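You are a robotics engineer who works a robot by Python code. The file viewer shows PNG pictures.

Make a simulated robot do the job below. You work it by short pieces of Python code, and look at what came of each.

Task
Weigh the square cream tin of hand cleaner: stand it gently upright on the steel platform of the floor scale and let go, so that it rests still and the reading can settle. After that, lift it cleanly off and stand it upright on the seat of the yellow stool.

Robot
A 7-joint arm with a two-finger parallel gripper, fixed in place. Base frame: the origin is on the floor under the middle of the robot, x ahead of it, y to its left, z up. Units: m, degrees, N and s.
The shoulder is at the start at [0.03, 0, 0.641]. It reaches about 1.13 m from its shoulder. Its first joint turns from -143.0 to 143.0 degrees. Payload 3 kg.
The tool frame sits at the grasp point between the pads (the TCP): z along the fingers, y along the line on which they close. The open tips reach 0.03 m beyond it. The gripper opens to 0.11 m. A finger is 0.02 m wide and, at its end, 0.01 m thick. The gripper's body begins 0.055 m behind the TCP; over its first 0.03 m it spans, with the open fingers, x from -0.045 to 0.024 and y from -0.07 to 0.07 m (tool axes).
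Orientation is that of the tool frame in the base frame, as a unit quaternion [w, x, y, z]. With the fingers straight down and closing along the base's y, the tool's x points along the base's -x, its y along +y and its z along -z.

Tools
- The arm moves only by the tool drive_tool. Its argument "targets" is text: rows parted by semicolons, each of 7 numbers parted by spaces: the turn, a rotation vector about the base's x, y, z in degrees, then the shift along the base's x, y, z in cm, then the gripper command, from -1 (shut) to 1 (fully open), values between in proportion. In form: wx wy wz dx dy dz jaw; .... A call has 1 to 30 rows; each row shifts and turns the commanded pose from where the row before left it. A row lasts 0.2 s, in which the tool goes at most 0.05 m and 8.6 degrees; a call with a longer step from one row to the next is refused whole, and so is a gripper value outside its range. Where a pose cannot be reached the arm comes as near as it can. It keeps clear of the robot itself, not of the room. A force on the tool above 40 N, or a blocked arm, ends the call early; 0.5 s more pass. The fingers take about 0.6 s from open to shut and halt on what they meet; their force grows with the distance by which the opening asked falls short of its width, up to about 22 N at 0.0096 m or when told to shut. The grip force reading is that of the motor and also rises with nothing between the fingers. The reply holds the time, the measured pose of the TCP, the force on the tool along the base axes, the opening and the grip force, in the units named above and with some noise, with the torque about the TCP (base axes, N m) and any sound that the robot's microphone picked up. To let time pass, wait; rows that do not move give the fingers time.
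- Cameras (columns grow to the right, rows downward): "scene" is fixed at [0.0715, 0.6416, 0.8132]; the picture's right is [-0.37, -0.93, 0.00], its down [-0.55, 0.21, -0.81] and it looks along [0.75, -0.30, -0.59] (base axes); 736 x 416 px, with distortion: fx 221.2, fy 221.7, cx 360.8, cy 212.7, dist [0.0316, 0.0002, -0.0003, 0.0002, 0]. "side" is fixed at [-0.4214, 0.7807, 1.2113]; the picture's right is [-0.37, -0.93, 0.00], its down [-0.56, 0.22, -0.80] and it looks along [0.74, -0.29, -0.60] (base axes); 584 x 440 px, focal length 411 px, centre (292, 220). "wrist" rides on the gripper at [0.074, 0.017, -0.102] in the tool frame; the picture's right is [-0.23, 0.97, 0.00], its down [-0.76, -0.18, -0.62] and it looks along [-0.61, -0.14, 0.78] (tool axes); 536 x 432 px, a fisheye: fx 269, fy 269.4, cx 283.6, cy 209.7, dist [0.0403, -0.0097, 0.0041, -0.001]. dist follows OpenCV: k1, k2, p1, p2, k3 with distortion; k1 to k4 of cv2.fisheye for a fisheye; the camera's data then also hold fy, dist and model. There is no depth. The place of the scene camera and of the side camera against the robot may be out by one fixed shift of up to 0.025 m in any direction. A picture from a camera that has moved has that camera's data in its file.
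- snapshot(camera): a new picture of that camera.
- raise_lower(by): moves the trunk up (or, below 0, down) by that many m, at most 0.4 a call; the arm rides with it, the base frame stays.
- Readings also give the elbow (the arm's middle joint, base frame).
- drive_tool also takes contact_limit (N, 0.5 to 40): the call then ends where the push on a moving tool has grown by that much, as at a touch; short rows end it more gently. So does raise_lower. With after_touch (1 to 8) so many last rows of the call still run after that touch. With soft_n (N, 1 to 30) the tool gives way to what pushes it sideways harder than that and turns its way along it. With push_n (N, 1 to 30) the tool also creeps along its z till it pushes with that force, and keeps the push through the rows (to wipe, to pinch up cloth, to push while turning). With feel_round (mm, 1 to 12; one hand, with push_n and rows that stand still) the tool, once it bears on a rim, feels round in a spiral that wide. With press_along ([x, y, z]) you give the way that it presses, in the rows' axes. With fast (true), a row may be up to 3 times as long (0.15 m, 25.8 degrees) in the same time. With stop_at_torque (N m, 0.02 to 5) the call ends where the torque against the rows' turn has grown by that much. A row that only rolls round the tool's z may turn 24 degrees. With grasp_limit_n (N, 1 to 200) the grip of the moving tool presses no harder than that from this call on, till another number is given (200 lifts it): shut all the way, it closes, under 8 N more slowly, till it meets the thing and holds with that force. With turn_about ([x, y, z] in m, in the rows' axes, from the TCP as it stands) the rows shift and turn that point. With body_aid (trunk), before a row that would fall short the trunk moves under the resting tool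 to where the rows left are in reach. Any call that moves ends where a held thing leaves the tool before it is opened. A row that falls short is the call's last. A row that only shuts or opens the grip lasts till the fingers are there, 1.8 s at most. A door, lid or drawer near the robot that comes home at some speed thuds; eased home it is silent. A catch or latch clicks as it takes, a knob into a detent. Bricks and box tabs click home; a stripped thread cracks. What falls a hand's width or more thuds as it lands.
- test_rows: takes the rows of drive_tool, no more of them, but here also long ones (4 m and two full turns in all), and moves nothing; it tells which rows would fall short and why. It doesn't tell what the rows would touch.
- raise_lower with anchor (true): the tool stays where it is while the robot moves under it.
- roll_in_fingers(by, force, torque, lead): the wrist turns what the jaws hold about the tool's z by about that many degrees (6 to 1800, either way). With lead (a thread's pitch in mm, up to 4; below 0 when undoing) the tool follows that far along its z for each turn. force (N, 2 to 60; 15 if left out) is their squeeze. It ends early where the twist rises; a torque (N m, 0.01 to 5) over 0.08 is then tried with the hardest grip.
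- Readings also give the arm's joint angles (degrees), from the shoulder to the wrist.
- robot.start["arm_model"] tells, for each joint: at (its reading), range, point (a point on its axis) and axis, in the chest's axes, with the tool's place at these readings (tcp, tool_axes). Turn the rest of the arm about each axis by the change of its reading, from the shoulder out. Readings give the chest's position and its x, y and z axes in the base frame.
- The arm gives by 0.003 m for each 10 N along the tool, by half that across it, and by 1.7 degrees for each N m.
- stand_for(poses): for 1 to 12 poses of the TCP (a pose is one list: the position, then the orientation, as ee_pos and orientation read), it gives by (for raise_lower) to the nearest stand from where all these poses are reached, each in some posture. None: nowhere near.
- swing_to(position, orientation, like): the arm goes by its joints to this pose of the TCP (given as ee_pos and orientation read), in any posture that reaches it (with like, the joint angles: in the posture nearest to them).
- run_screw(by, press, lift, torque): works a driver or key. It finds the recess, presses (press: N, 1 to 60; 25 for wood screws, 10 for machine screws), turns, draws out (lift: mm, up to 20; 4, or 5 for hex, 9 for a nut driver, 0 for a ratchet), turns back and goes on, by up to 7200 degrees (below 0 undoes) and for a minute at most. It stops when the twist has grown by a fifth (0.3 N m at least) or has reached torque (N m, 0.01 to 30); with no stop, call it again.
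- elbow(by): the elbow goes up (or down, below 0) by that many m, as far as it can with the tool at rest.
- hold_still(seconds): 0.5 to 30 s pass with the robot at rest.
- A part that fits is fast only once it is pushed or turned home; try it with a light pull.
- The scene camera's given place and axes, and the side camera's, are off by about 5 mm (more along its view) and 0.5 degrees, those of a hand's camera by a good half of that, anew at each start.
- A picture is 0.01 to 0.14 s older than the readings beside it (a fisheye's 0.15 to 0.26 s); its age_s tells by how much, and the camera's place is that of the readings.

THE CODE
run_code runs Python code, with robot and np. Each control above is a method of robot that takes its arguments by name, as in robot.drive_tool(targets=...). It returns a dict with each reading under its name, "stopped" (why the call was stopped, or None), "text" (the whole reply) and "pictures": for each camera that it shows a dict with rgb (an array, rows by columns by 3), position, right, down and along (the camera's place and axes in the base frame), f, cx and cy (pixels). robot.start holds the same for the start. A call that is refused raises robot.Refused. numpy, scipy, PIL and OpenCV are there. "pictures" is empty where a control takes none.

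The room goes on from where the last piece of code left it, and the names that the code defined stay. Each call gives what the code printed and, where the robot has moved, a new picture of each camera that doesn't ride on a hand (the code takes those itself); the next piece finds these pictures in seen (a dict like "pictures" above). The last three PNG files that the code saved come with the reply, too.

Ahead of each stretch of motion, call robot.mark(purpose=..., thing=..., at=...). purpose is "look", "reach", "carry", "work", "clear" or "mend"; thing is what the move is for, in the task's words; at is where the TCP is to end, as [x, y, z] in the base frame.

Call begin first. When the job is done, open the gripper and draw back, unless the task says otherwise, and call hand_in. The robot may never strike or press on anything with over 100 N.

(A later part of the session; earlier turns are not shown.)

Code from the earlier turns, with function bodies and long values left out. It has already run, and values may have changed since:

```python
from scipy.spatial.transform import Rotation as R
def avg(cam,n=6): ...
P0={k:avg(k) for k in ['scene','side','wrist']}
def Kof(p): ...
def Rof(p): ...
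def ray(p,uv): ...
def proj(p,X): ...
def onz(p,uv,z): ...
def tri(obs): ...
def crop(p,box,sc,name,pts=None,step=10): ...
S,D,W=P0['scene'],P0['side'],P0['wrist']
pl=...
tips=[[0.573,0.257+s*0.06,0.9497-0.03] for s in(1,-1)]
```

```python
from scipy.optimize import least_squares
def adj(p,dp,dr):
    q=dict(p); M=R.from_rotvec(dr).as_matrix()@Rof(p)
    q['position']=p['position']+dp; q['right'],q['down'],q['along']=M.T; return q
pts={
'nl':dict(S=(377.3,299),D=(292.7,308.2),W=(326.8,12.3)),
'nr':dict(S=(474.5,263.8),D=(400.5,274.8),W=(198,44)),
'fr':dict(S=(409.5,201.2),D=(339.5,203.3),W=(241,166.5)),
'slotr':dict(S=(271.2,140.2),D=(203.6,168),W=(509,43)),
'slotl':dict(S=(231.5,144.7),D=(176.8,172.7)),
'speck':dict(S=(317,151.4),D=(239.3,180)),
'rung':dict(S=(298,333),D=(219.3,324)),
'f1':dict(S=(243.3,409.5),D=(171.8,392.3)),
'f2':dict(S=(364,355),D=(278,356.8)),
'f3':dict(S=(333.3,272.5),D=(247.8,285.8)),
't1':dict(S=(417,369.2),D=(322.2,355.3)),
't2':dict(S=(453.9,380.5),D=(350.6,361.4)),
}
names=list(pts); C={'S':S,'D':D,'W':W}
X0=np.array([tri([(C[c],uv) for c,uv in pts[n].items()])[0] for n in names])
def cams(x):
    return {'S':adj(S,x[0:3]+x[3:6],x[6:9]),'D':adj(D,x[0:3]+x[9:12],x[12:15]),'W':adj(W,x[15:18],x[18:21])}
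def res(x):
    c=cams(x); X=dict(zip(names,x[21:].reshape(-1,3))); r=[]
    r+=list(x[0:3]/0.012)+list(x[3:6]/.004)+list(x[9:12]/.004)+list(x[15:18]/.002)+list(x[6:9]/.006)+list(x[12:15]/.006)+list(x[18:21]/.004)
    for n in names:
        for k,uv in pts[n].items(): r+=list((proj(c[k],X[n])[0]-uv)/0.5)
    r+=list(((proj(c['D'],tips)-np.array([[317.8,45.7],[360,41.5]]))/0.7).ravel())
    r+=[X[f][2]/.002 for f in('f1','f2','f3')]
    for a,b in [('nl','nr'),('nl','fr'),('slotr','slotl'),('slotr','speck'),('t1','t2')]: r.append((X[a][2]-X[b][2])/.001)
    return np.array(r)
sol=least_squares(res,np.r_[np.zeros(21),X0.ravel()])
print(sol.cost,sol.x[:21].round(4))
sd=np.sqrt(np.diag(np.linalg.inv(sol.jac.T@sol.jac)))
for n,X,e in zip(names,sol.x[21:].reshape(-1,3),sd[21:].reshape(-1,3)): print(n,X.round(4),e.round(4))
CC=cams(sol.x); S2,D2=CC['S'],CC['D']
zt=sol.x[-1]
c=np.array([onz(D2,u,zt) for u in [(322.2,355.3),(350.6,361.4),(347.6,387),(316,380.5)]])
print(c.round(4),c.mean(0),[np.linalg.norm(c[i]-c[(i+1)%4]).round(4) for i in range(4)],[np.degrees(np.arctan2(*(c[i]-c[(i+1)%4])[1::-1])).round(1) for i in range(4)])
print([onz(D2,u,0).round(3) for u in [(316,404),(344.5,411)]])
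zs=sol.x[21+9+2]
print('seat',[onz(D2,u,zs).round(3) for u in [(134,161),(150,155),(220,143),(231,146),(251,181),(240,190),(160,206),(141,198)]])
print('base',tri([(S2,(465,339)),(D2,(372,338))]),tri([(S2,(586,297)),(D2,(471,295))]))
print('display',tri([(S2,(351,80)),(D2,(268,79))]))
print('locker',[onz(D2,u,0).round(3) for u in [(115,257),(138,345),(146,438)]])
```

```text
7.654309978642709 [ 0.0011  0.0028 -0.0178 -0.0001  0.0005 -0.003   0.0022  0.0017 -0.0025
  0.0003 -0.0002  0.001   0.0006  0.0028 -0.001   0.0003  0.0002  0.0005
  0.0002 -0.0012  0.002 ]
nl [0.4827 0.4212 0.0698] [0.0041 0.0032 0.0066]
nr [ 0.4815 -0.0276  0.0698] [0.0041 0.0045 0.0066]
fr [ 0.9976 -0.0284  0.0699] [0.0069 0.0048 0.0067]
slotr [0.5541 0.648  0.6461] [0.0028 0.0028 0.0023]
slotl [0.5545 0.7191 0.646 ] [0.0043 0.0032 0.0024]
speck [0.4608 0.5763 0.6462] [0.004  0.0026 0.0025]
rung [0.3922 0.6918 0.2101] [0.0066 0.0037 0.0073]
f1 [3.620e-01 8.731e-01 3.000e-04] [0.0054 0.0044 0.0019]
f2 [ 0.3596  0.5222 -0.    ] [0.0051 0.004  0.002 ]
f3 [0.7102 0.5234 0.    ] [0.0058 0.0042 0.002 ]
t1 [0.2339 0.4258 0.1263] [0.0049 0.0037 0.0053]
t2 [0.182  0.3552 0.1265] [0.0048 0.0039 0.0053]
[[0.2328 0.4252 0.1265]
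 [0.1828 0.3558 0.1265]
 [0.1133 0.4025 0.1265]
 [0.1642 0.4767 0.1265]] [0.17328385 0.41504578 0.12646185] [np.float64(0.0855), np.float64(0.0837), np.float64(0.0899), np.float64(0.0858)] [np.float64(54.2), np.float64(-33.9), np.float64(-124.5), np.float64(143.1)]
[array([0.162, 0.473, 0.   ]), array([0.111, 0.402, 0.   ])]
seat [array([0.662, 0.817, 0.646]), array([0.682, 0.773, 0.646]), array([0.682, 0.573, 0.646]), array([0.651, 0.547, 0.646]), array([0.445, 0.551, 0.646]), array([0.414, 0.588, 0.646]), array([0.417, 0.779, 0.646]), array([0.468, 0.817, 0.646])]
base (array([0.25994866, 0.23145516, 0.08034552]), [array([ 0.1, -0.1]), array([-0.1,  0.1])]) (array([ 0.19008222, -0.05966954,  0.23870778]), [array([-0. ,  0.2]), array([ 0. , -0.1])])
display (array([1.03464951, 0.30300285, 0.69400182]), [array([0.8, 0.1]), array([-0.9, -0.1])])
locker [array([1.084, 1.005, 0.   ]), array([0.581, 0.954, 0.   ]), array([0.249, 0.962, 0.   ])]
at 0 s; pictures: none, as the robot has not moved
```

```python
def fk(q,tz=0.0):
    q=np.radians(q); M=R.from_rotvec([0,0,-q[0]]).as_matrix(); p=np.array([0.03,0,0.726+tz]); ps=[p.copy()]
    seq=[('y',q[1],.072)]*3+[('x',q[2],.072)]*2+[('y',q[3],.072)]*4+[('z',q[4],.0633)]+[('y',q[5],.072)]*2+[('y',q[5],.06),('z',q[6],.135)]
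    for ax,a,L in seq:
        M=M@R.from_euler(ax,a).as_matrix(); p=p+M[:,2]*L; ps.append(p.copy())
    return np.array(ps),M
ps,M=fk(robot.start['arm_model']['at']); print(ps.round(3),M.round(3))
def Rt(yaw,tilt=0,az=0):
    t=R.from_rotvec(np.radians(-tilt)*np.array([-np.sin(np.radians(az)),np.cos(np.radians(az)),0]))
    return t*R.from_euler('z',yaw,degrees=True)*R.from_quat([0,1,0,0])
def wxyz(r): q=r.as_quat(); return [q[3],q[0],q[1],q[2]]
rng=np.array(robot.start['arm_model']['range'])
def ik(pos,rot,q0,tz=0):
    def f(q):
        ps,M=fk(q,tz); return np.r_[(ps[-1]-pos)*100,(R.from_matrix(M)*rot.inv()).as_rotvec()*30,q[2]*.01]
    s=least_squares(f,np.clip(q0,rng[:,0]+.1,rng[:,1]-.1),bounds=(rng[:,0],rng[:,1])); return s.x,s.cost
poses={'tin':([.173,.415,.095],55),'tinup':([.173,.415,.25],55),'mid':([.30,.33,.25],40),'scale':([.72,.197,.165],0),'scale2':([.62,.197,.165],0),'stool':([.55,.68,.742],45),'stoolup':([.55,.68,.85],45),'stool2':([.49,.68,.742],0),'pre':([.55,.3,.82],20)}
for n,(p,y) in poses.items():
    az=np.degrees(np.arctan2(p[1],p[0]-.03))
    q,c=ik(np.array(p),Rt(y),[-az,25,0,15,0,15,0]); ps,_=fk(q)
    print(n,q.round(1),round(c,3),'stand',robot.stand_for(poses=[list(p)+wxyz(Rt(y))])['text'])
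    print('   ',[(round(float(np.hypot(a[0]-.03,a[1])),2),round(float(a[2]),2)) for a in ps])
```

```text
[[0.03  0.    0.726]
 [0.046 0.008 0.796]
 [0.076 0.023 0.859]
 [0.119 0.045 0.913]
 [0.162 0.066 0.966]
 [0.206 0.086 1.02 ]
 [0.254 0.108 1.069]
 [0.305 0.131 1.113]
 [0.36  0.157 1.153]
 [0.417 0.184 1.187]
 [0.468 0.208 1.217]
 [0.532 0.237 1.203]
 [0.573 0.257 1.147]
 [0.573 0.257 1.087]
 [0.573 0.257 0.952]] [[-1.     0.001  0.   ]
 [ 0.001  1.     0.   ]
 [-0.     0.    -1.   ]]
tin [-71.   36.1   0.   17.9   0.    0.   16. ] 0.0 stand by: 0.0
    [(0.0, 0.73), (0.04, 0.78), (0.11, 0.81), (0.18, 0.78), (0.25, 0.76), (0.32, 0.74), (0.37, 0.7), (0.42, 0.64), (0.44, 0.57), (0.44, 0.5), (0.44, 0.43), (0.44, 0.36), (0.44, 0.29), (0.44, 0.23), (0.44, 0.09)]
tinup [-71.   27.3   0.   25.5   0.   -1.3  16. ] 0.0 stand by: 0.0
    [(0.0, 0.73), (0.03, 0.79), (0.09, 0.83), (0.16, 0.84), (0.23, 0.85), (0.31, 0.86), (0.37, 0.84), (0.43, 0.79), (0.45, 0.72), (0.45, 0.65), (0.44, 0.59), (0.44, 0.52), (0.44, 0.45), (0.44, 0.39), (0.44, 0.25)]
mid [-50.7  27.2   0.   26.2   0.   -2.2  10.7] 0.0 stand by: 0.0
    [(0.0, 0.73), (0.03, 0.79), (0.09, 0.83), (0.16, 0.84), (0.23, 0.85), (0.31, 0.86), (0.37, 0.84), (0.43, 0.79), (0.45, 0.72), (0.44, 0.65), (0.43, 0.59), (0.43, 0.52), (0.43, 0.44), (0.43, 0.38), (0.43, 0.25)]
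scale [-15.9  37.    0.    5.3   0.   14.3  15.9] 17.191 stand by: None
    [(0.0, 0.73), (0.04, 0.78), (0.11, 0.8), (0.18, 0.78), (0.25, 0.75), (0.31, 0.73), (0.38, 0.69), (0.44, 0.66), (0.5, 0.61), (0.55, 0.57), (0.6, 0.52), (0.64, 0.46), (0.66, 0.39), (0.67, 0.34), (0.68, 0.2)]
scale2 [-18.5  37.    0.    7.5   0.   13.   18.5] 0.001 stand by: 0.0
    [(0.0, 0.73), (0.04, 0.78), (0.11, 0.8), (0.18, 0.78), (0.25, 0.75), (0.31, 0.73), (0.38, 0.69), (0.44, 0.65), (0.49, 0.6), (0.53, 0.54), (0.57, 0.5), (0.61, 0.43), (0.62, 0.36), (0.62, 0.3), (0.62, 0.17)]
stool [-52.6  28.1  -0.   -5.6  -0.   35.9   7.6] 36.198 stand by: None
    [(0.0, 0.73), (0.03, 0.79), (0.09, 0.83), (0.17, 0.84), (0.24, 0.84), (0.31, 0.85), (0.38, 0.86), (0.45, 0.89), (0.51, 0.91), (0.58, 0.95), (0.63, 0.98), (0.71, 0.97), (0.76, 0.92), (0.77, 0.86), (0.79, 0.73)]
stoolup [-52.6  25.5  -0.   -5.5   0.   37.4   7.6] 62.078 stand by: None
    [(0.0, 0.73), (0.03, 0.79), (0.09, 0.84), (0.16, 0.85), (0.23, 0.87), (0.3, 0.89), (0.37, 0.91), (0.43, 0.94), (0.49, 0.98), (0.55, 1.02), (0.6, 1.06), (0.67, 1.05), (0.73, 1.01), (0.74, 0.95), (0.78, 0.82)]
stool2 [-55.9  27.9  -0.   -5.7   0.   37.3  55.9] 17.311 stand by: None
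    [(0.0, 0.73), (0.03, 0.79), (0.09, 0.83), (0.16, 0.84), (0.24, 0.85), (0.31, 0.85), (0.38, 0.87), (0.45, 0.89), (0.51, 0.92), (0.58, 0.95), (0.63, 0.99), (0.7, 0.97), (0.75, 0.92), (0.76, 0.86), (0.78, 0.73)]
pre [-30.   12.5  -0.   13.9   0.   29.1  10. ] 0.0 stand by: 0.0
    [(0.0, 0.73), (0.02, 0.8), (0.05, 0.86), (0.09, 0.92), (0.13, 0.98), (0.18, 1.03), (0.23, 1.08), (0.3, 1.11), (0.37, 1.12), (0.44, 1.12), (0.5, 1.12), (0.57, 1.08), (0.6, 1.02), (0.6, 0.96), (0.6, 0.82)]
at 0 s; pictures: scene, side
```

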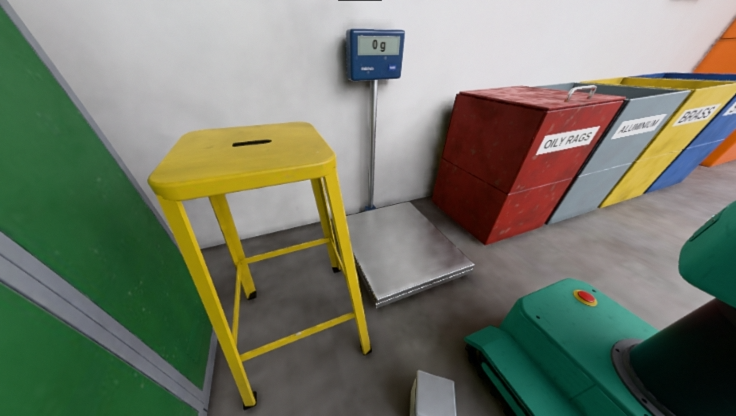

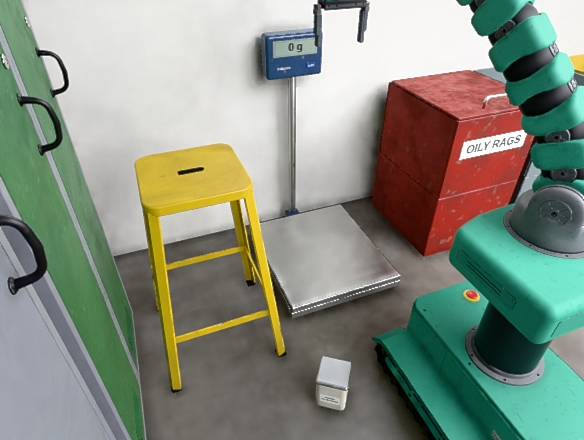

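```python
def G(yaw,tilt): return Rt(yaw,tilt,yaw)
for tilt in [10,15,20,25,30]:
    print('tilt',tilt)
    for n,(p,y) in {'tin':([.173,.415,.098],55),'tinup':([.173,.415,.22],55),'scale':([.72,.197,.165],16),'scale2':([.68,.197,.165],17),'stool':([.554,.683,.742],52),'stoolup':([.554,.683,.79],52),'stool2':([.53,.655,.742],52),'stool2up':([.53,.655,.79],52)}.items():
        az=np.degrees(np.arctan2(p[1],p[0]-.03))
        q,c=ik(np.array(p),G(y,tilt),[-az,25,0,15,0,15 if n[0]=='s' else -10,0])
        print('  ',n,q.round(1),round(c,3),robot.stand_for(poses=[list(p)+wxyz(G(y,tilt))])['text'])
print(G(55,20).as_matrix().round(2))
crop(D,(350,190,584,440),4,'a.png',step=20)
crop(S,(450,190,736,416),4,'b.png',step=20)
```

```text
tilt 10
   tin [-72.8  35.8  -0.   20.4   9.6  -6.2   8.5] 0.0 by: 0.0
   tinup [-72.9  28.8   0.   26.6   7.9  -7.5  10.3] 0.0 by: 0.0
   scale [-15.9  37.    0.    6.5   0.   10.1  -0.1] 6.665 by: None
   scale2 [-16.9  37.    0.    7.4   0.1   9.5  -0.2] 0.794 by: None
   stool [-52.5  28.2  -0.   -5.4  -0.1  33.5   0.5] 15.507 by: None
   stoolup [-52.5  27.   -0.   -5.4  -0.1  34.2   0.5] 21.806 by: None
   stool2 [-52.7  27.9  -0.   -5.5  -0.1  35.    0.6] 3.933 by: None
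   stool2up [-52.7  26.7  -0.   -5.5  -0.1  35.7   0.6] 7.57 by: None
tilt 15
   tin [-73.9  35.9   0.   21.2  10.5  -9.1   9. ] 0.0 by: 0.0
   tinup [-73.9  29.    0.   27.5   9.2 -10.6  10.5] 0.0 by: 0.0
   scale [-15.9  37.    0.    7.2   0.    7.8  -0.1] 3.748 by: None
   scale2 [-16.8  37.    0.    8.3   0.1   6.9  -0.3] 0.074 by: 0.0
   stool [-52.5  28.2  -0.   -5.3  -0.1  32.3   0.5] 7.714 by: None
   stoolup [-52.5  27.   -0.   -5.3  -0.1  33.1   0.5] 12.29 by: None
   stool2 [-52.7  27.9  -0.   -5.4  -0.2  33.8   0.7] 0.667 by: 0.2
   stool2up [-52.7  26.7  -0.   -5.4  -0.2  34.6   0.6] 2.505 by: 0.3
tilt 20
   tin [-75.1  36.2   0.   21.9  11.6 -11.9   9.6] 0.0 by: 0.0
   tinup [-75.2  29.3   0.   28.3  10.4 -13.6  11.1] 0.0 by: 0.0
   scale [-15.9  37.    0.    8.1   0.1   5.3  -0.2] 1.981 by: None
   scale2 [-16.8  36.7   0.    9.6   0.3   3.8  -0.4] 0.0 by: 0.0
   stool [-52.6  28.3  -0.   -5.2  -0.2  31.1   0.5] 2.637 by: None
   stoolup [-52.6  27.   -0.   -5.2  -0.2  31.9   0.5] 5.51 by: None
   stool2 [-52.7  25.1   0.   -0.5  -0.3  28.8   0.7] 0.0 by: 0.2
   stool2up [-52.7  26.7  -0.   -5.3  -0.3  33.5   0.7] 0.174 by: 0.3
tilt 25
   tin [-76.5  36.7   0.   22.4  12.9 -14.7  10.3] 0.0 by: 0.0
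   tinup [-76.5  29.8   0.   29.   11.8 -16.5  11.9] 0.0 by: 0.0
   scale [-15.9  37.    0.    9.    0.2   2.5  -0.3] 1.039 by: None
   scale2 [-16.8  36.4  -0.   11.2   3.7   0.4  -3.9] 0.0 by: 0.0
   stool [-52.6  28.3  -0.   -5.1  -0.2  29.9   0.5] 0.23 by: 0.2
   stoolup [-52.6  27.1  -0.   -5.1  -0.2  30.7   0.5] 1.432 by: 0.3
   stool2 [-52.8  22.2   0.    4.9  -0.3  23.    0.8] 0.0 by: 0.2
   stool2up [-52.8  22.6   0.    1.9  -0.3  26.5   0.7] 0.0 by: 0.2
tilt 30
   tin [-76.8  37.   -0.7  23.   14.9 -17.2  10.7] 0.1 by: 0.0
   tinup [-78.1  30.4   0.   29.5  13.4 -19.2  13. ] 0.0 by: 0.0
   scale [-15.9  37.    0.    9.9  -2.4  -0.3   2.4] 0.628 by: None
   scale2 [-16.8  36.3  -0.   12.4  -0.6  -2.8   0.4] 0.0 by: 0.0
   stool [-52.6  24.6   0.    1.6  -0.3  23.3   0.6] 0.0 by: 0.2
   stoolup [-52.6  27.2  -0.   -5.   -0.3  29.4   0.5] 0.003 by: 0.3
   stool2 [-52.8  20.4   0.    8.3  -0.5  18.5   0.9] 0.0 by: 0.1
   stool2up [-52.8  20.3   0.    6.2  -0.4  21.4   0.9] 0.0 by: 0.2
[[-0.54 -0.82  0.2 ]
 [-0.77  0.57  0.28]
 [-0.34  0.   -0.94]]
at 0 s; pictures: scene, side, a.png, b.png
```

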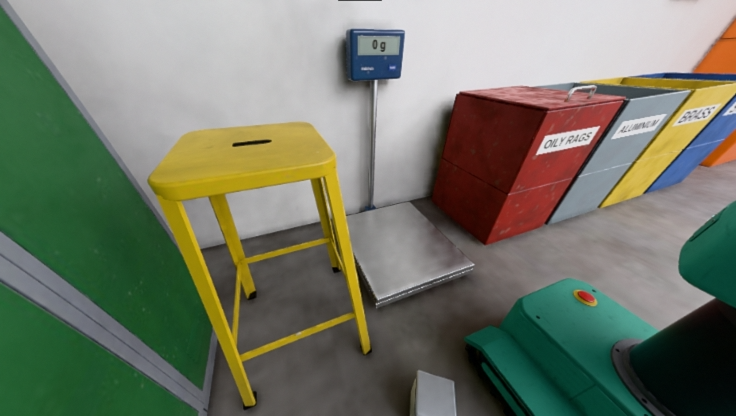

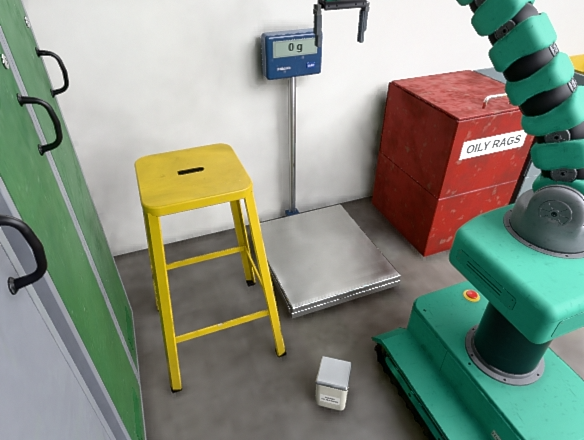

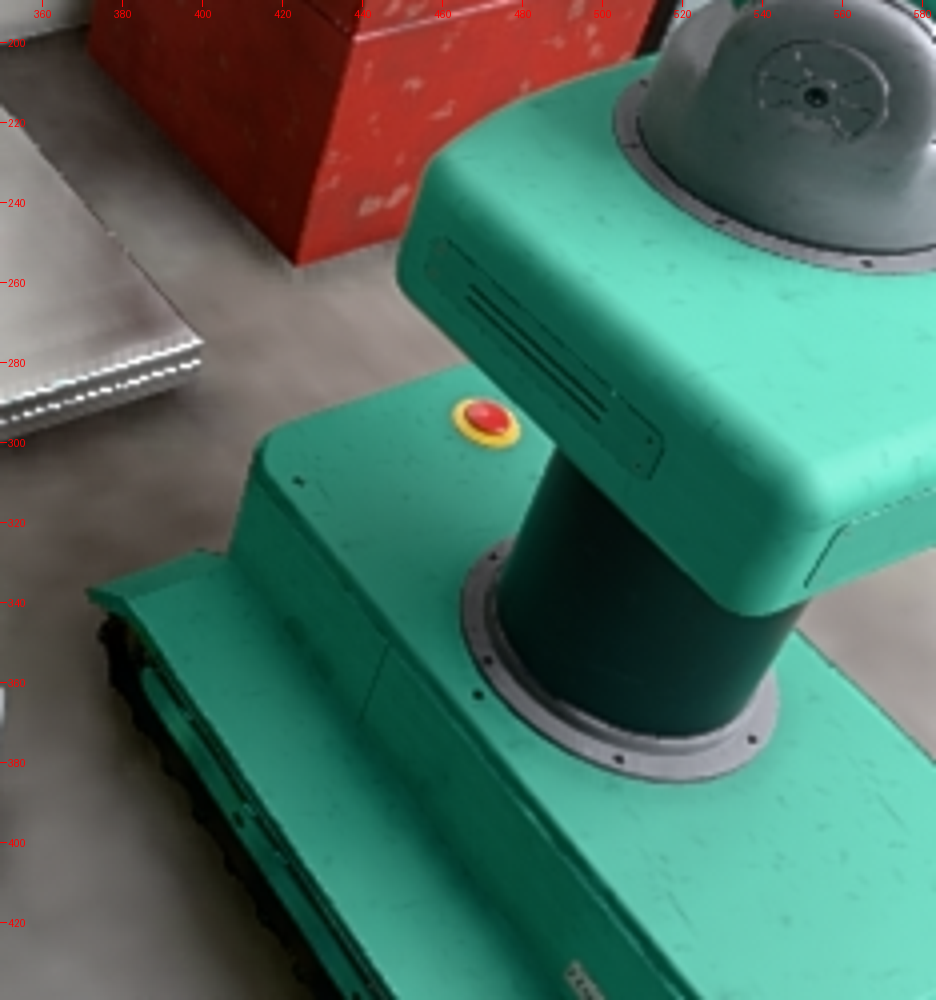

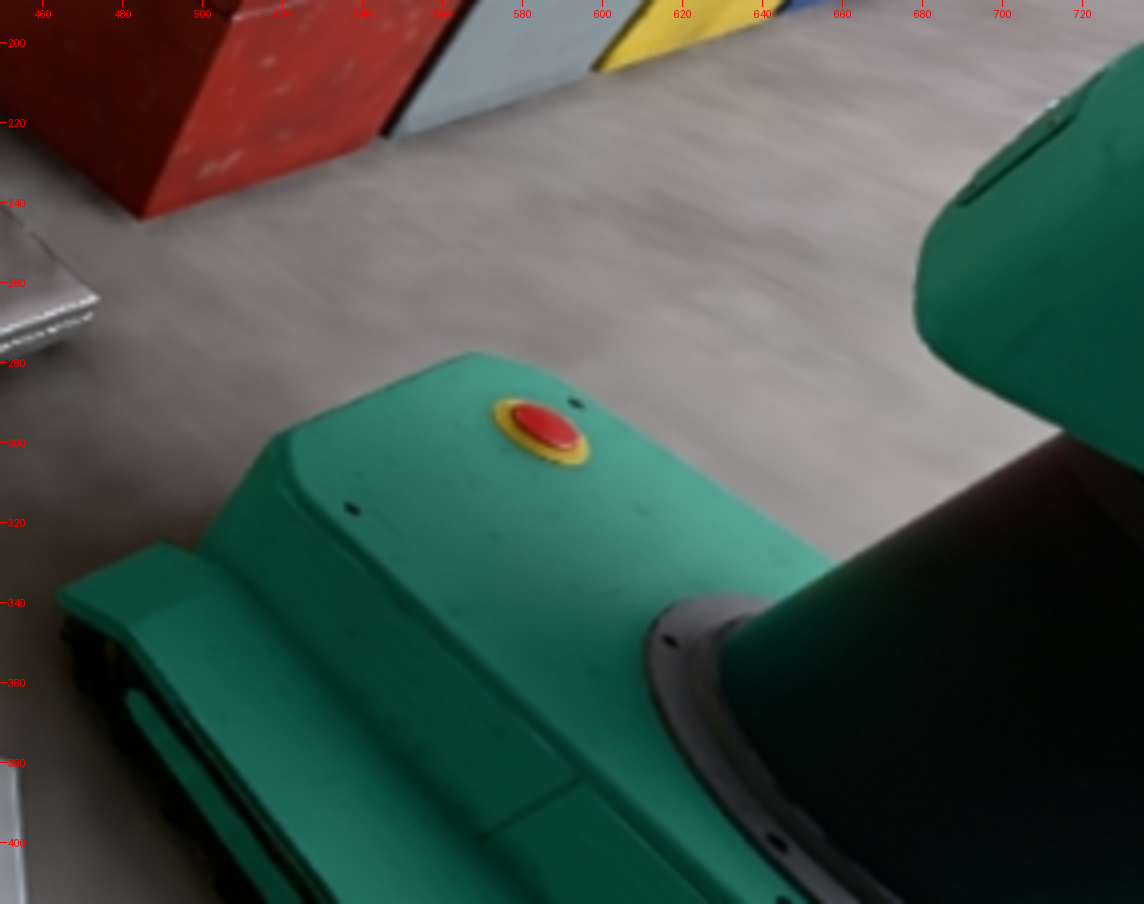

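```python
from scipy.interpolate import CubicSpline, PchipInterpolator
TILT=22
def pose(r):
    q=r['orientation']; return np.array(r['ee_pos']),R.from_quat([q[1],q[2],q[3],q[0]])
def cyl(p): return np.hypot(p[0]-.03,p[1]),np.degrees(np.arctan2(p[1],p[0]-.03)),p[2]
def cart(r,a,z): return np.array([.03+r*np.cos(np.radians(a)),r*np.sin(np.radians(a)),z])
def timed(fn,vmax=0.042,wmax=6.5,ramp=3):
    u=np.linspace(0,1,600); ps=[fn(t) for t in u]
    d=[max(np.linalg.norm(b[0]-a[0])/vmax,np.degrees((b[1]*a[1].inv()).magnitude())/wmax,1e-9) for a,b in zip(ps,ps[1:])]
    s=np.r_[0,np.cumsum(d)]; n=1
    while True:
        v=np.array([min(1,(i+1)/(ramp+1),(n-i)/(ramp+1)) for i in range(n)])
        if v.sum()>=s[-1]: break
        n+=1
    return [fn(np.interp(x,s,u)) for x in np.r_[0,np.cumsum(v)]/v.sum()*s[-1]]
def rows(ps,jaw):
    out=[]
    for a,b in zip(ps,ps[1:]):
        w=np.degrees((b[1]*a[1].inv()).as_rotvec()); d=(b[0]-a[0])*100
        out.append(' '.join('%.3f'%x for x in np.r_[w,d,jaw]))
    return '; '.join(out)
# stool as point cloud
st=[[x,y,z] for x in np.linspace(.41,.695,15) for y in np.linspace(.543,.823,15) for z in(.61,.646)]
for a,b in [((.355,.49,0),(.42,.553,.62)),((.355,.875,0),(.42,.813,.62)),((.745,.49,0),(.685,.553,.62)),((.38,.51,.2),(.72,.51,.2)),((.38,.51,.2),(.38,.85,.2))]: st+=list(np.linspace(a,b,30))
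st=np.array(st)
def check(ps,q,tz=0):
    for p,r in ps:
        q,c=ik(p,r,q,tz); a,_=fk(q,tz); d=np.linalg.norm(a[:,None]-st[None],axis=2).min(1)
        print(p.round(3),q.round(0),round(c,2),'stool',d.min().round(3),d.argmin())
p0,r0=pose(robot.start)
pre=np.array([.173,.415,.098])+np.array([-.012*np.cos(np.radians(55)),-.012*np.sin(np.radians(55)),.105])
c0,c1=cyl(p0),cyl(pre)
K=PchipInterpolator([0,.35,.7,1],[[*c0,0,0],[.515,45,.73,32,9],[.455,64,.45,52,20],[*c1,55,TILT]])
AZ=PchipInterpolator([0,.35,.55,1],[c0[1],45,55,55])
def f1(t):
    r,a,z,y,ti=K(t); return cart(r,a,z),Rt(y,ti,float(AZ(t)))
path=timed(f1); path[0]=(p0,r0); print(len(path)-1)
check(path,np.array(robot.start['joint angles']))
print(robot.test_rows(targets=rows(path,1))['text'])
print(robot.test_rows(targets=rows(path+[(np.array([.173,.415,.095]),G(55,TILT))],1))['text'])
```

```text
25
[0.573 0.257 0.95 ] [-25.  14.   0.   5.  -0.  39.  26.] 0.0 stool 0.417 14
[0.567 0.262 0.943] [-26.  13.  -0.   6.   0.  38.  25.] 0.0 stool 0.409 14
[0.555 0.271 0.93 ] [-27.  12.  -0.   9.   0.  36.  24.] 0.0 stool 0.393 14
[0.537 0.285 0.91 ] [-29.  11.  -0.  11.   0.  33.  22.] 0.0 stool 0.369 14
[0.512 0.302 0.882] [-32.  10.  -0.  15.   0.  30.  20.] 0.0 stool 0.338 14
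[0.488 0.317 0.854] [-35.   9.  -0.  17.   0.  27.  18.] 0.0 stool 0.307 14
[0.464 0.33  0.824] [-37.   8.  -0.  20.   0.  24.  16.] 0.0 stool 0.277 14
[0.441 0.343 0.794] [-40.   8.  -0.  22.   0.  21.  15.] 0.0 stool 0.249 14
[0.417 0.354 0.763] [-42.   7.  -0.  24.   0.  18.  14.] 0.0 stool 0.222 14
[0.395 0.364 0.731] [-45.   7.  -0.  26.   0.  15.  13.] 0.0 stool 0.199 14
[0.372 0.373 0.698] [-47.   7.  -0.  28.   0.  12.  12.] 0.0 stool 0.182 14
[0.35  0.382 0.666] [-50.   8.  -0.  29.   0.   9.  12.] 0.0 stool 0.173 14
[0.328 0.389 0.633] [-53.   8.  -0.  31.   0.   6.  11.] 0.0 stool 0.175 14
[0.306 0.396 0.599] [-55.   9.  -0.  32.  -1.   3.  12.] 0.0 stool 0.181 14
[0.285 0.401 0.565] [-58.  11.  -0.  33.  43.  -0. -31.] 0.0 stool 0.193 14
[0.266 0.405 0.53 ] [-61.  12.   0.  34.  10.  -3.   2.] 0.0 stool 0.199 14
[0.248 0.407 0.494] [-63.  14.   0.  34.   9.  -6.   4.] 0.0 stool 0.205 14
[0.232 0.409 0.457] [-66.  16.  -0.  35.   9.  -9.   6.] 0.0 stool 0.211 14
[0.218 0.409 0.419] [-68.  18.  -0.  34.   9. -11.   7.] 0.0 stool 0.216 14
[0.206 0.409 0.38 ] [-70.  20.   0.  34.   9. -12.   9.] 0.0 stool 0.222 14
[0.194 0.409 0.341] [-72.  22.   0.  33.   9. -14.  10.] 0.0 stool 0.226 14
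[0.184 0.408 0.302] [-73.  25.   0.  32.  10. -15.  11.] 0.0 stool 0.23 14
[0.175 0.407 0.263] [-75.  27.   0.  31.  10. -15.  12.] 0.0 stool 0.232 14
[0.17  0.406 0.233] [-76.  29.   0.  30.  11. -15.  12.] 0.0 stool 0.233 14
[0.167 0.405 0.213] [-76.  30.   0.  29.  11. -15.  12.] 0.0 stool 0.233 14
[0.166 0.405 0.203] [-76.  30.   0.  28.  11. -15.  12.] 0.0 stool 0.233 14
every row is in reach
every row is in reach
at 0 s; pictures: scene, side
```

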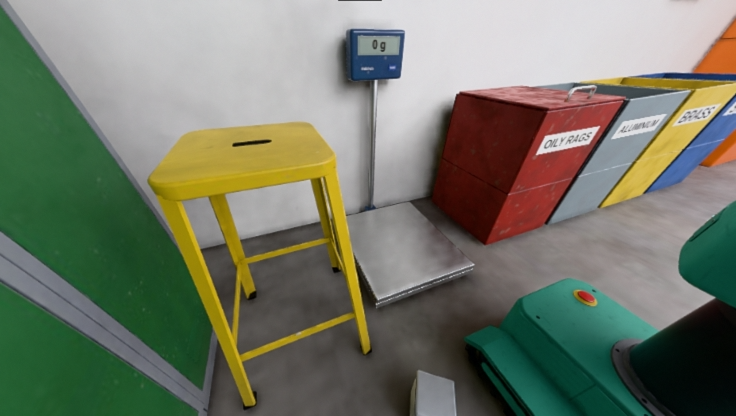

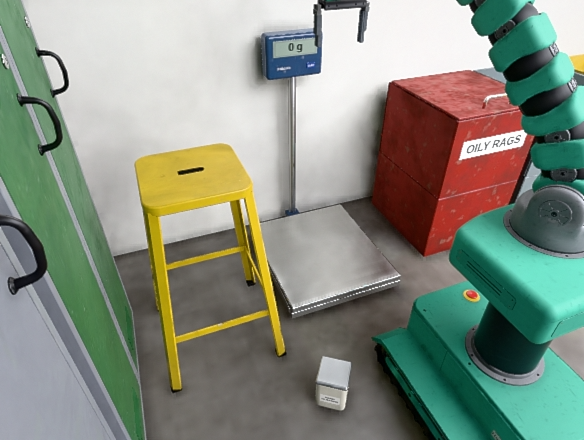

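```python
robot.mark(purpose='reach',thing='square cream tin of hand cleaner',at=[.173,.415,.098])
r=robot.drive_tool(targets=rows(path,1)); print(r['text'])
W1=avg('wrist',4)
print({a:b for a,b in W1.items() if a!='rgb'})
crop(W1,(0,0,536,432),2,'a.png',proj(W1,c_tin:=np.array([[0.2328,0.4252,0.1265],[0.1828,0.3558,0.1265],[0.1133,0.4025,0.1265],[0.1642,0.4767,0.1265]])),step=50)
```

```text
t: 6.1
ee_pos: [0.1656, 0.4062, 0.2057]
orientation: [0.166, -0.455, 0.871, 0.088]
contact_force: [0.3, 0.0, 0.2]
ft_torque: [0.0, 0.0, 0.02]
finger_gap: 0.1099
finger_force: 0.1
joint angles: [-77.2, 30.3, 1.1, 28.5, 9.9, -15.2, 11.6]
elbow: [0.1305, 0.4065, 0.6552]
joints allow a turn about the tool's z of: [170.0, -190.0]
trunk travel left (down, up): [-0.019, 0.471]
chest position: [-0.0002, 0.0012, 0.725]
chest axes: [[1.0, -0.0001, -0.0002], [0.0001, 1.0, -0.0001], [0.0002, 0.0001, 1.0]]
{'position': array([0.0906, 0.3255, 0.2729]), 'right': array([-0.6794,  0.7287,  0.0863]), 'down': array([0.4199, 0.2896, 0.8602]), 'along': array([ 0.6017,  0.6206, -0.5027]), 'f': 269.0, 'cx': 283.6, 'cy': 209.7, 'fy': 269.4, 'dist': array([ 0.0403, -0.0097,  0.0041, -0.001 ]), 'model': 'fisheye', 'age_s': 0.189}
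at 6 s; pictures: scene, side, a.png
```

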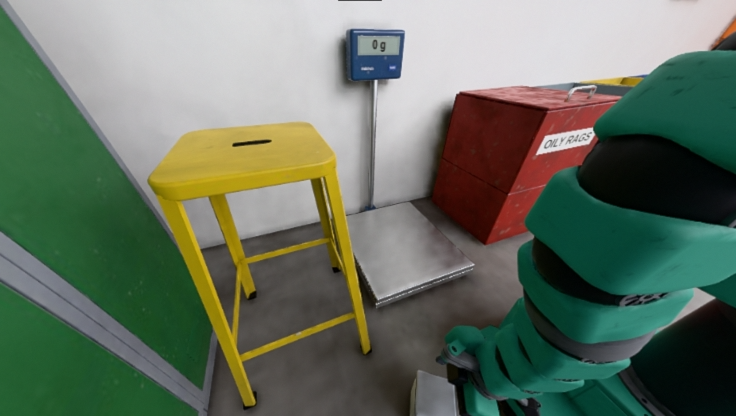

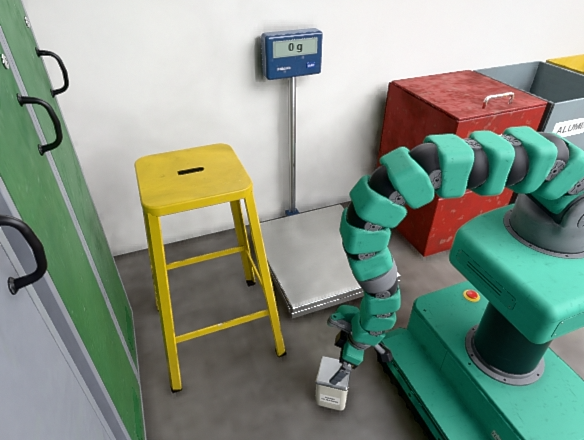

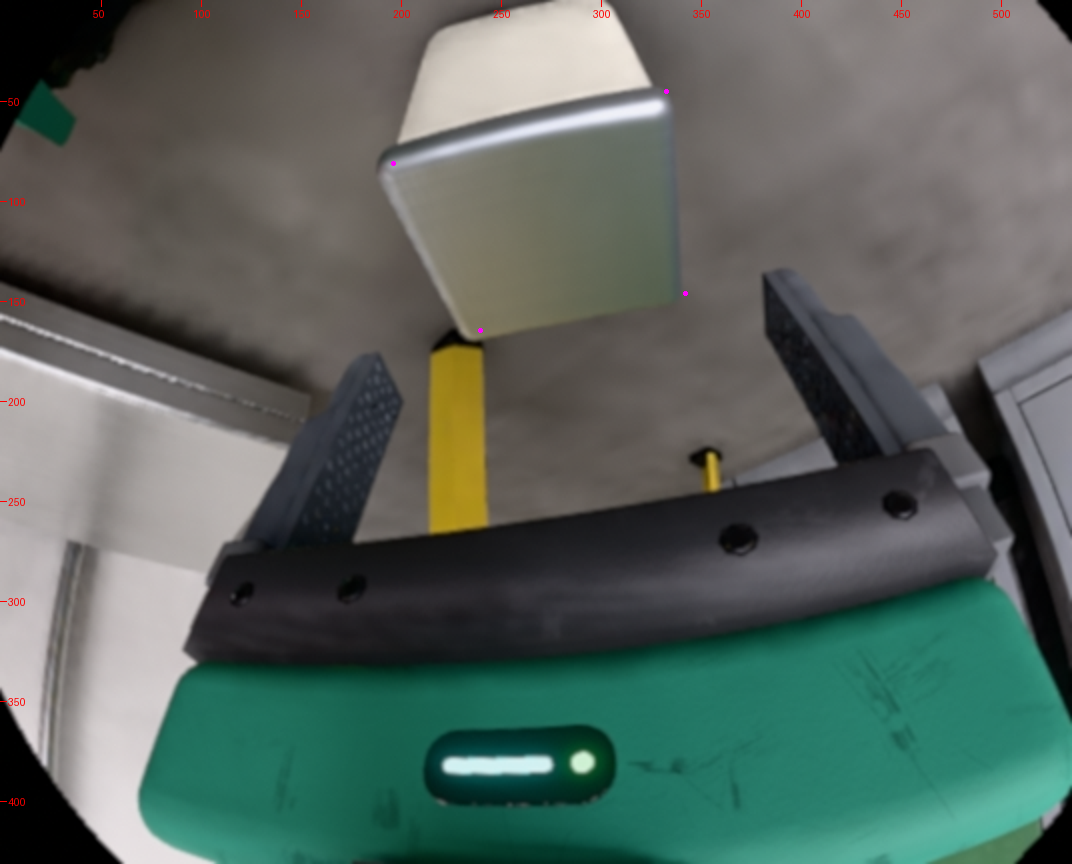

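```python
uv=[(232.5,170.5),(187.5,82),(334,47),(341.5,149.5)]
for z in [.118,.122,.126,.13]:
    c=np.array([onz(W1,u,z) for u in uv])
    print(z,c.mean(0).round(4),[np.linalg.norm(c[i]-c[(i+1)%4]).round(4) for i in range(4)],[np.degrees(np.arctan2(*(c[i]-c[(i+1)%4])[1::-1])).round(1) for i in range(4)])
for a,b in zip(uv,[(322.2,355.3),(350.6,361.4),(347.6,387),(316,380.5)]): print(tri([(W1,a),(D2,b)]))
p,rot=pose(r)
tp=[p+rot.apply([x,y,.03]) for x in(-.01,.01) for y in(-.055,.055)]
crop(W1,(160,0,420,220),4,'a.png',np.r_[proj(W1,tp),uv],step=20)
crop(seen['side'],(300,280,420,420),7,'b.png',proj(D2,tp))
X,e=tri([(S2,(437,360)),(D2,(328,321))]); print('lump in tool',rot.inv().apply(X-p),e)
```

```text
0.118 [0.1824 0.42   0.118 ] [np.float64(0.0973), np.float64(0.0952), np.float64(0.0974), np.float64(0.0989)] [np.float64(52.5), np.float64(-35.8), np.float64(-125.3), np.float64(144.1)]
0.122 [0.18   0.4175 0.122 ] [np.float64(0.0948), np.float64(0.0927), np.float64(0.0949), np.float64(0.0963)] [np.float64(52.5), np.float64(-35.8), np.float64(-125.3), np.float64(144.1)]
0.126 [0.1776 0.4151 0.126 ] [np.float64(0.0923), np.float64(0.0903), np.float64(0.0924), np.float64(0.0937)] [np.float64(52.5), np.float64(-35.8), np.float64(-125.3), np.float64(144.1)]
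0.13 [0.1753 0.4127 0.13  ] [np.float64(0.0898), np.float64(0.0878), np.float64(0.0899), np.float64(0.0912)] [np.float64(52.5), np.float64(-35.8), np.float64(-125.3), np.float64(144.1)]
(array([0.23642042, 0.42355003, 0.12742112]), [array([ 3.2, -3.2]), array([-0. , -1.3])])
(array([0.18845229, 0.35263615, 0.12014326]), [array([ 1.8, -2.3]), array([-0.1, -0.7])])
(array([0.11299787, 0.40314075, 0.12788329]), [array([ 0.3, -0.6]), array([-0.1, -0.1])])
(array([0.16469478, 0.47698811, 0.12804808]), [array([ 0.8, -1.2]), array([-0.1, -0.4])])
lump in tool [-0.09606739  0.01483832 -0.11887582] [array([ 3.5, -2.5]), array([-2.5,  1.6])]
at 6 s; pictures: a.png, b.png
```

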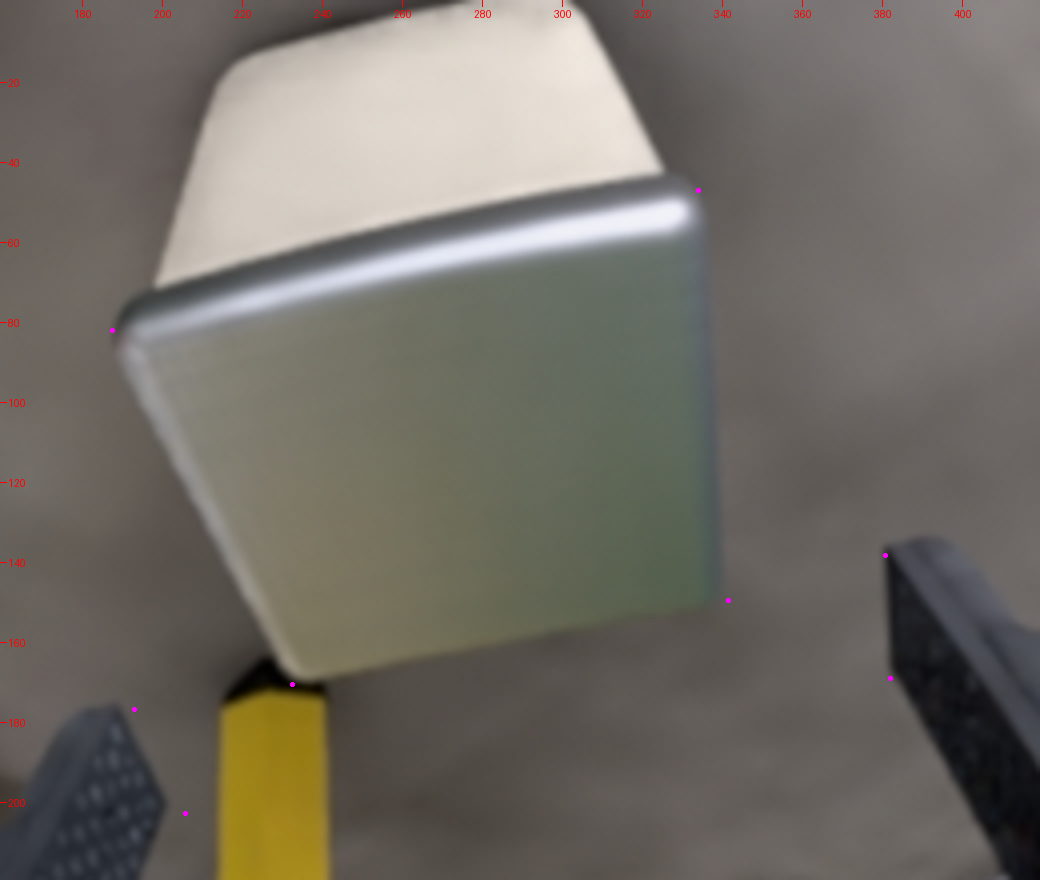

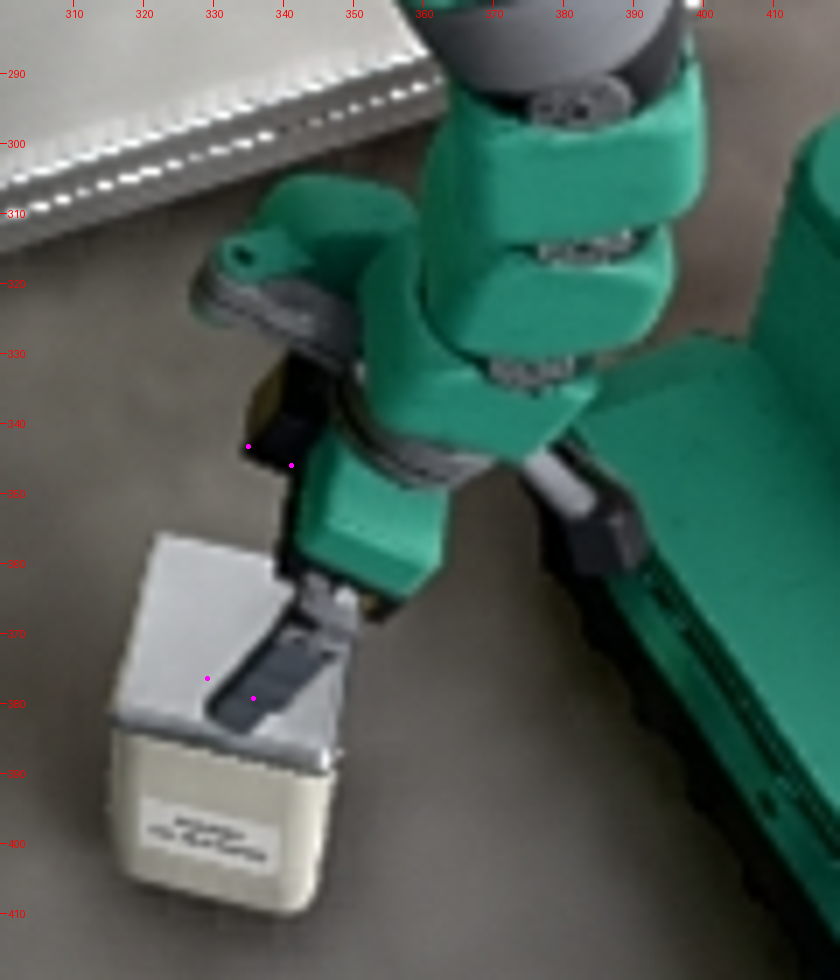

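```python
from scipy.spatial.transform import Slerp
def line(a,b,**k):
    sl=Slerp([0,1],R.concatenate([a[1],b[1]]))
    return timed(lambda t:(a[0]+(b[0]-a[0])*t,sl(min(max(t,0),1))),**k)
YAW=54.5
g=(np.array([.1765,.4165,.098]),G(YAW,TILT))
path=line(pose(r),g,vmax=.02,ramp=2); print(len(path)-1,robot.test_rows(targets=rows(path,1))['text'])
robot.mark(purpose='reach',thing='square cream tin of hand cleaner',at=list(g[0]))
r=robot.drive_tool(targets=rows(path,1)); print(r['text'])
W2=avg('wrist',3)
crop(W2,(0,0,536,432),2,'a.png',step=50)
```

```text
8 every row is in reach
t: 8.3
ee_pos: [0.1779, 0.4146, 0.0978]
orientation: [0.172, -0.451, 0.871, 0.086]
contact_force: [0.1, 1.1, -0.1]
ft_torque: [0.01, 0.0, -0.02]
finger_gap: 0.1099
finger_force: 0.0
joint angles: [-76.7, 36.3, 0.9, 22.2, 11.6, -13.0, 10.0]
elbow: [0.1334, 0.3944, 0.5504]
joints allow a turn about the tool's z of: [180.0, -200.0]
trunk travel left (down, up): [-0.019, 0.471]
chest position: [-0.0001, 0.0012, 0.725]
chest axes: [[1.0, -0.0001, -0.0002], [0.0001, 1.0, -0.0001], [0.0002, 0.0001, 1.0]]
at 8 s; pictures: scene, side, a.png
```

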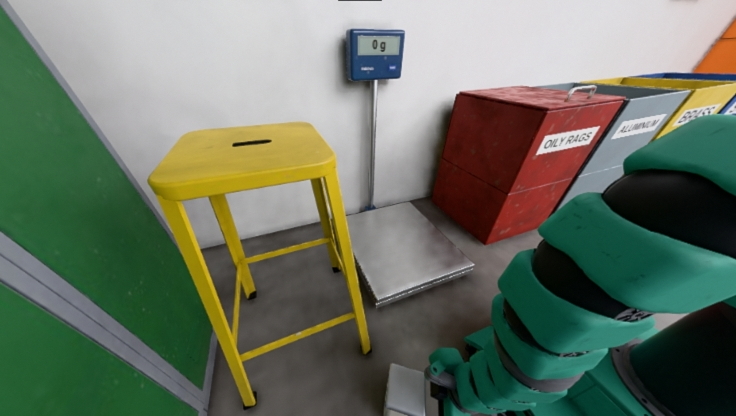

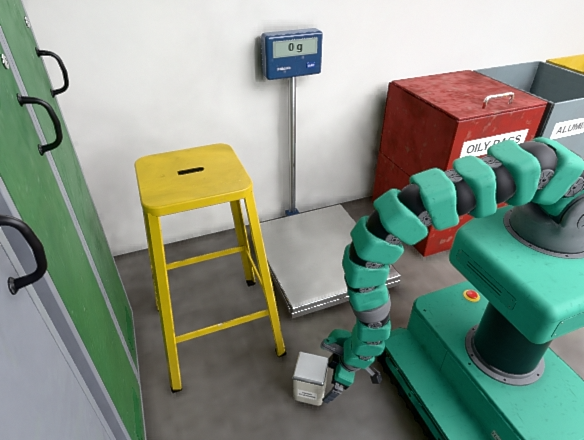

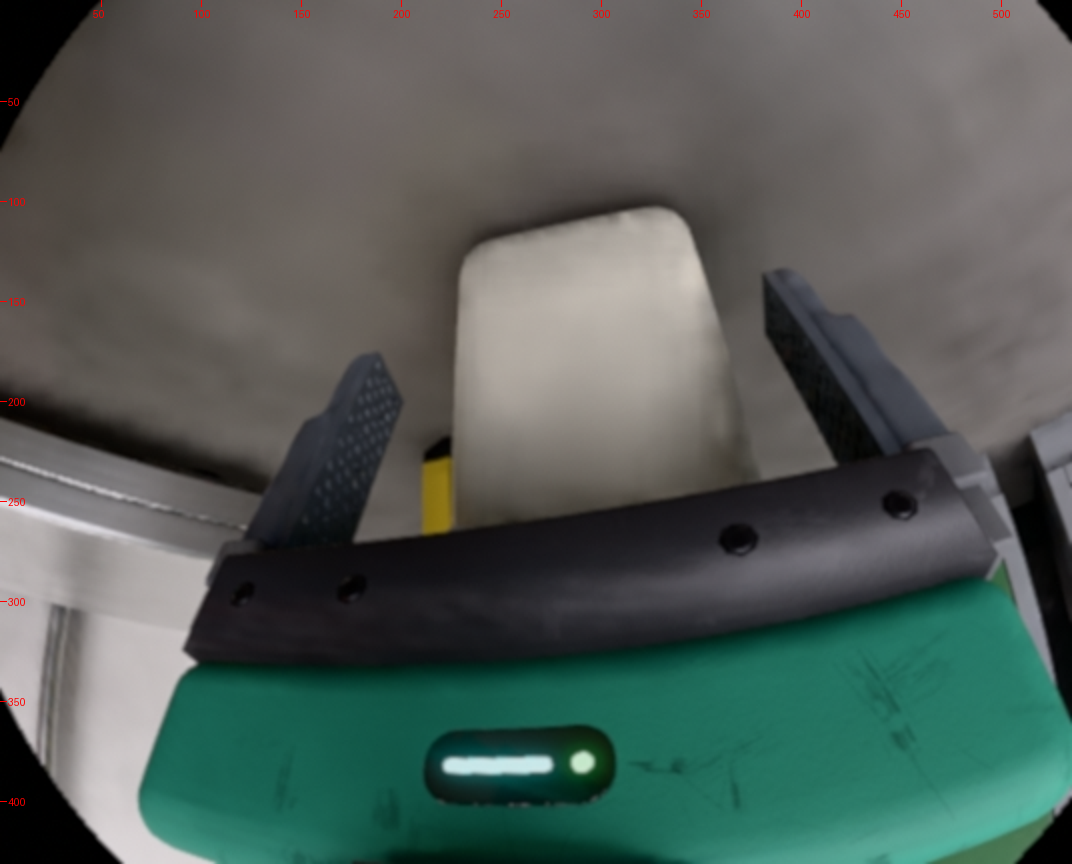

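```python
Sn,Dn=avg('scene',4),avg('side',4)
W2b=avg('wrist',3); print(np.abs(W2b['rgb'].astype(int)-W2['rgb']).mean())
crop(Dn,(280,320,380,420),10,'a.png')
crop(Sn,(370,340,470,416),10,'b.png')
crop(W2b,(200,80,400,280),5,'c.png')
```

```text
4.515686901142436
at 8 s; pictures: a.png, b.png, c.png
```

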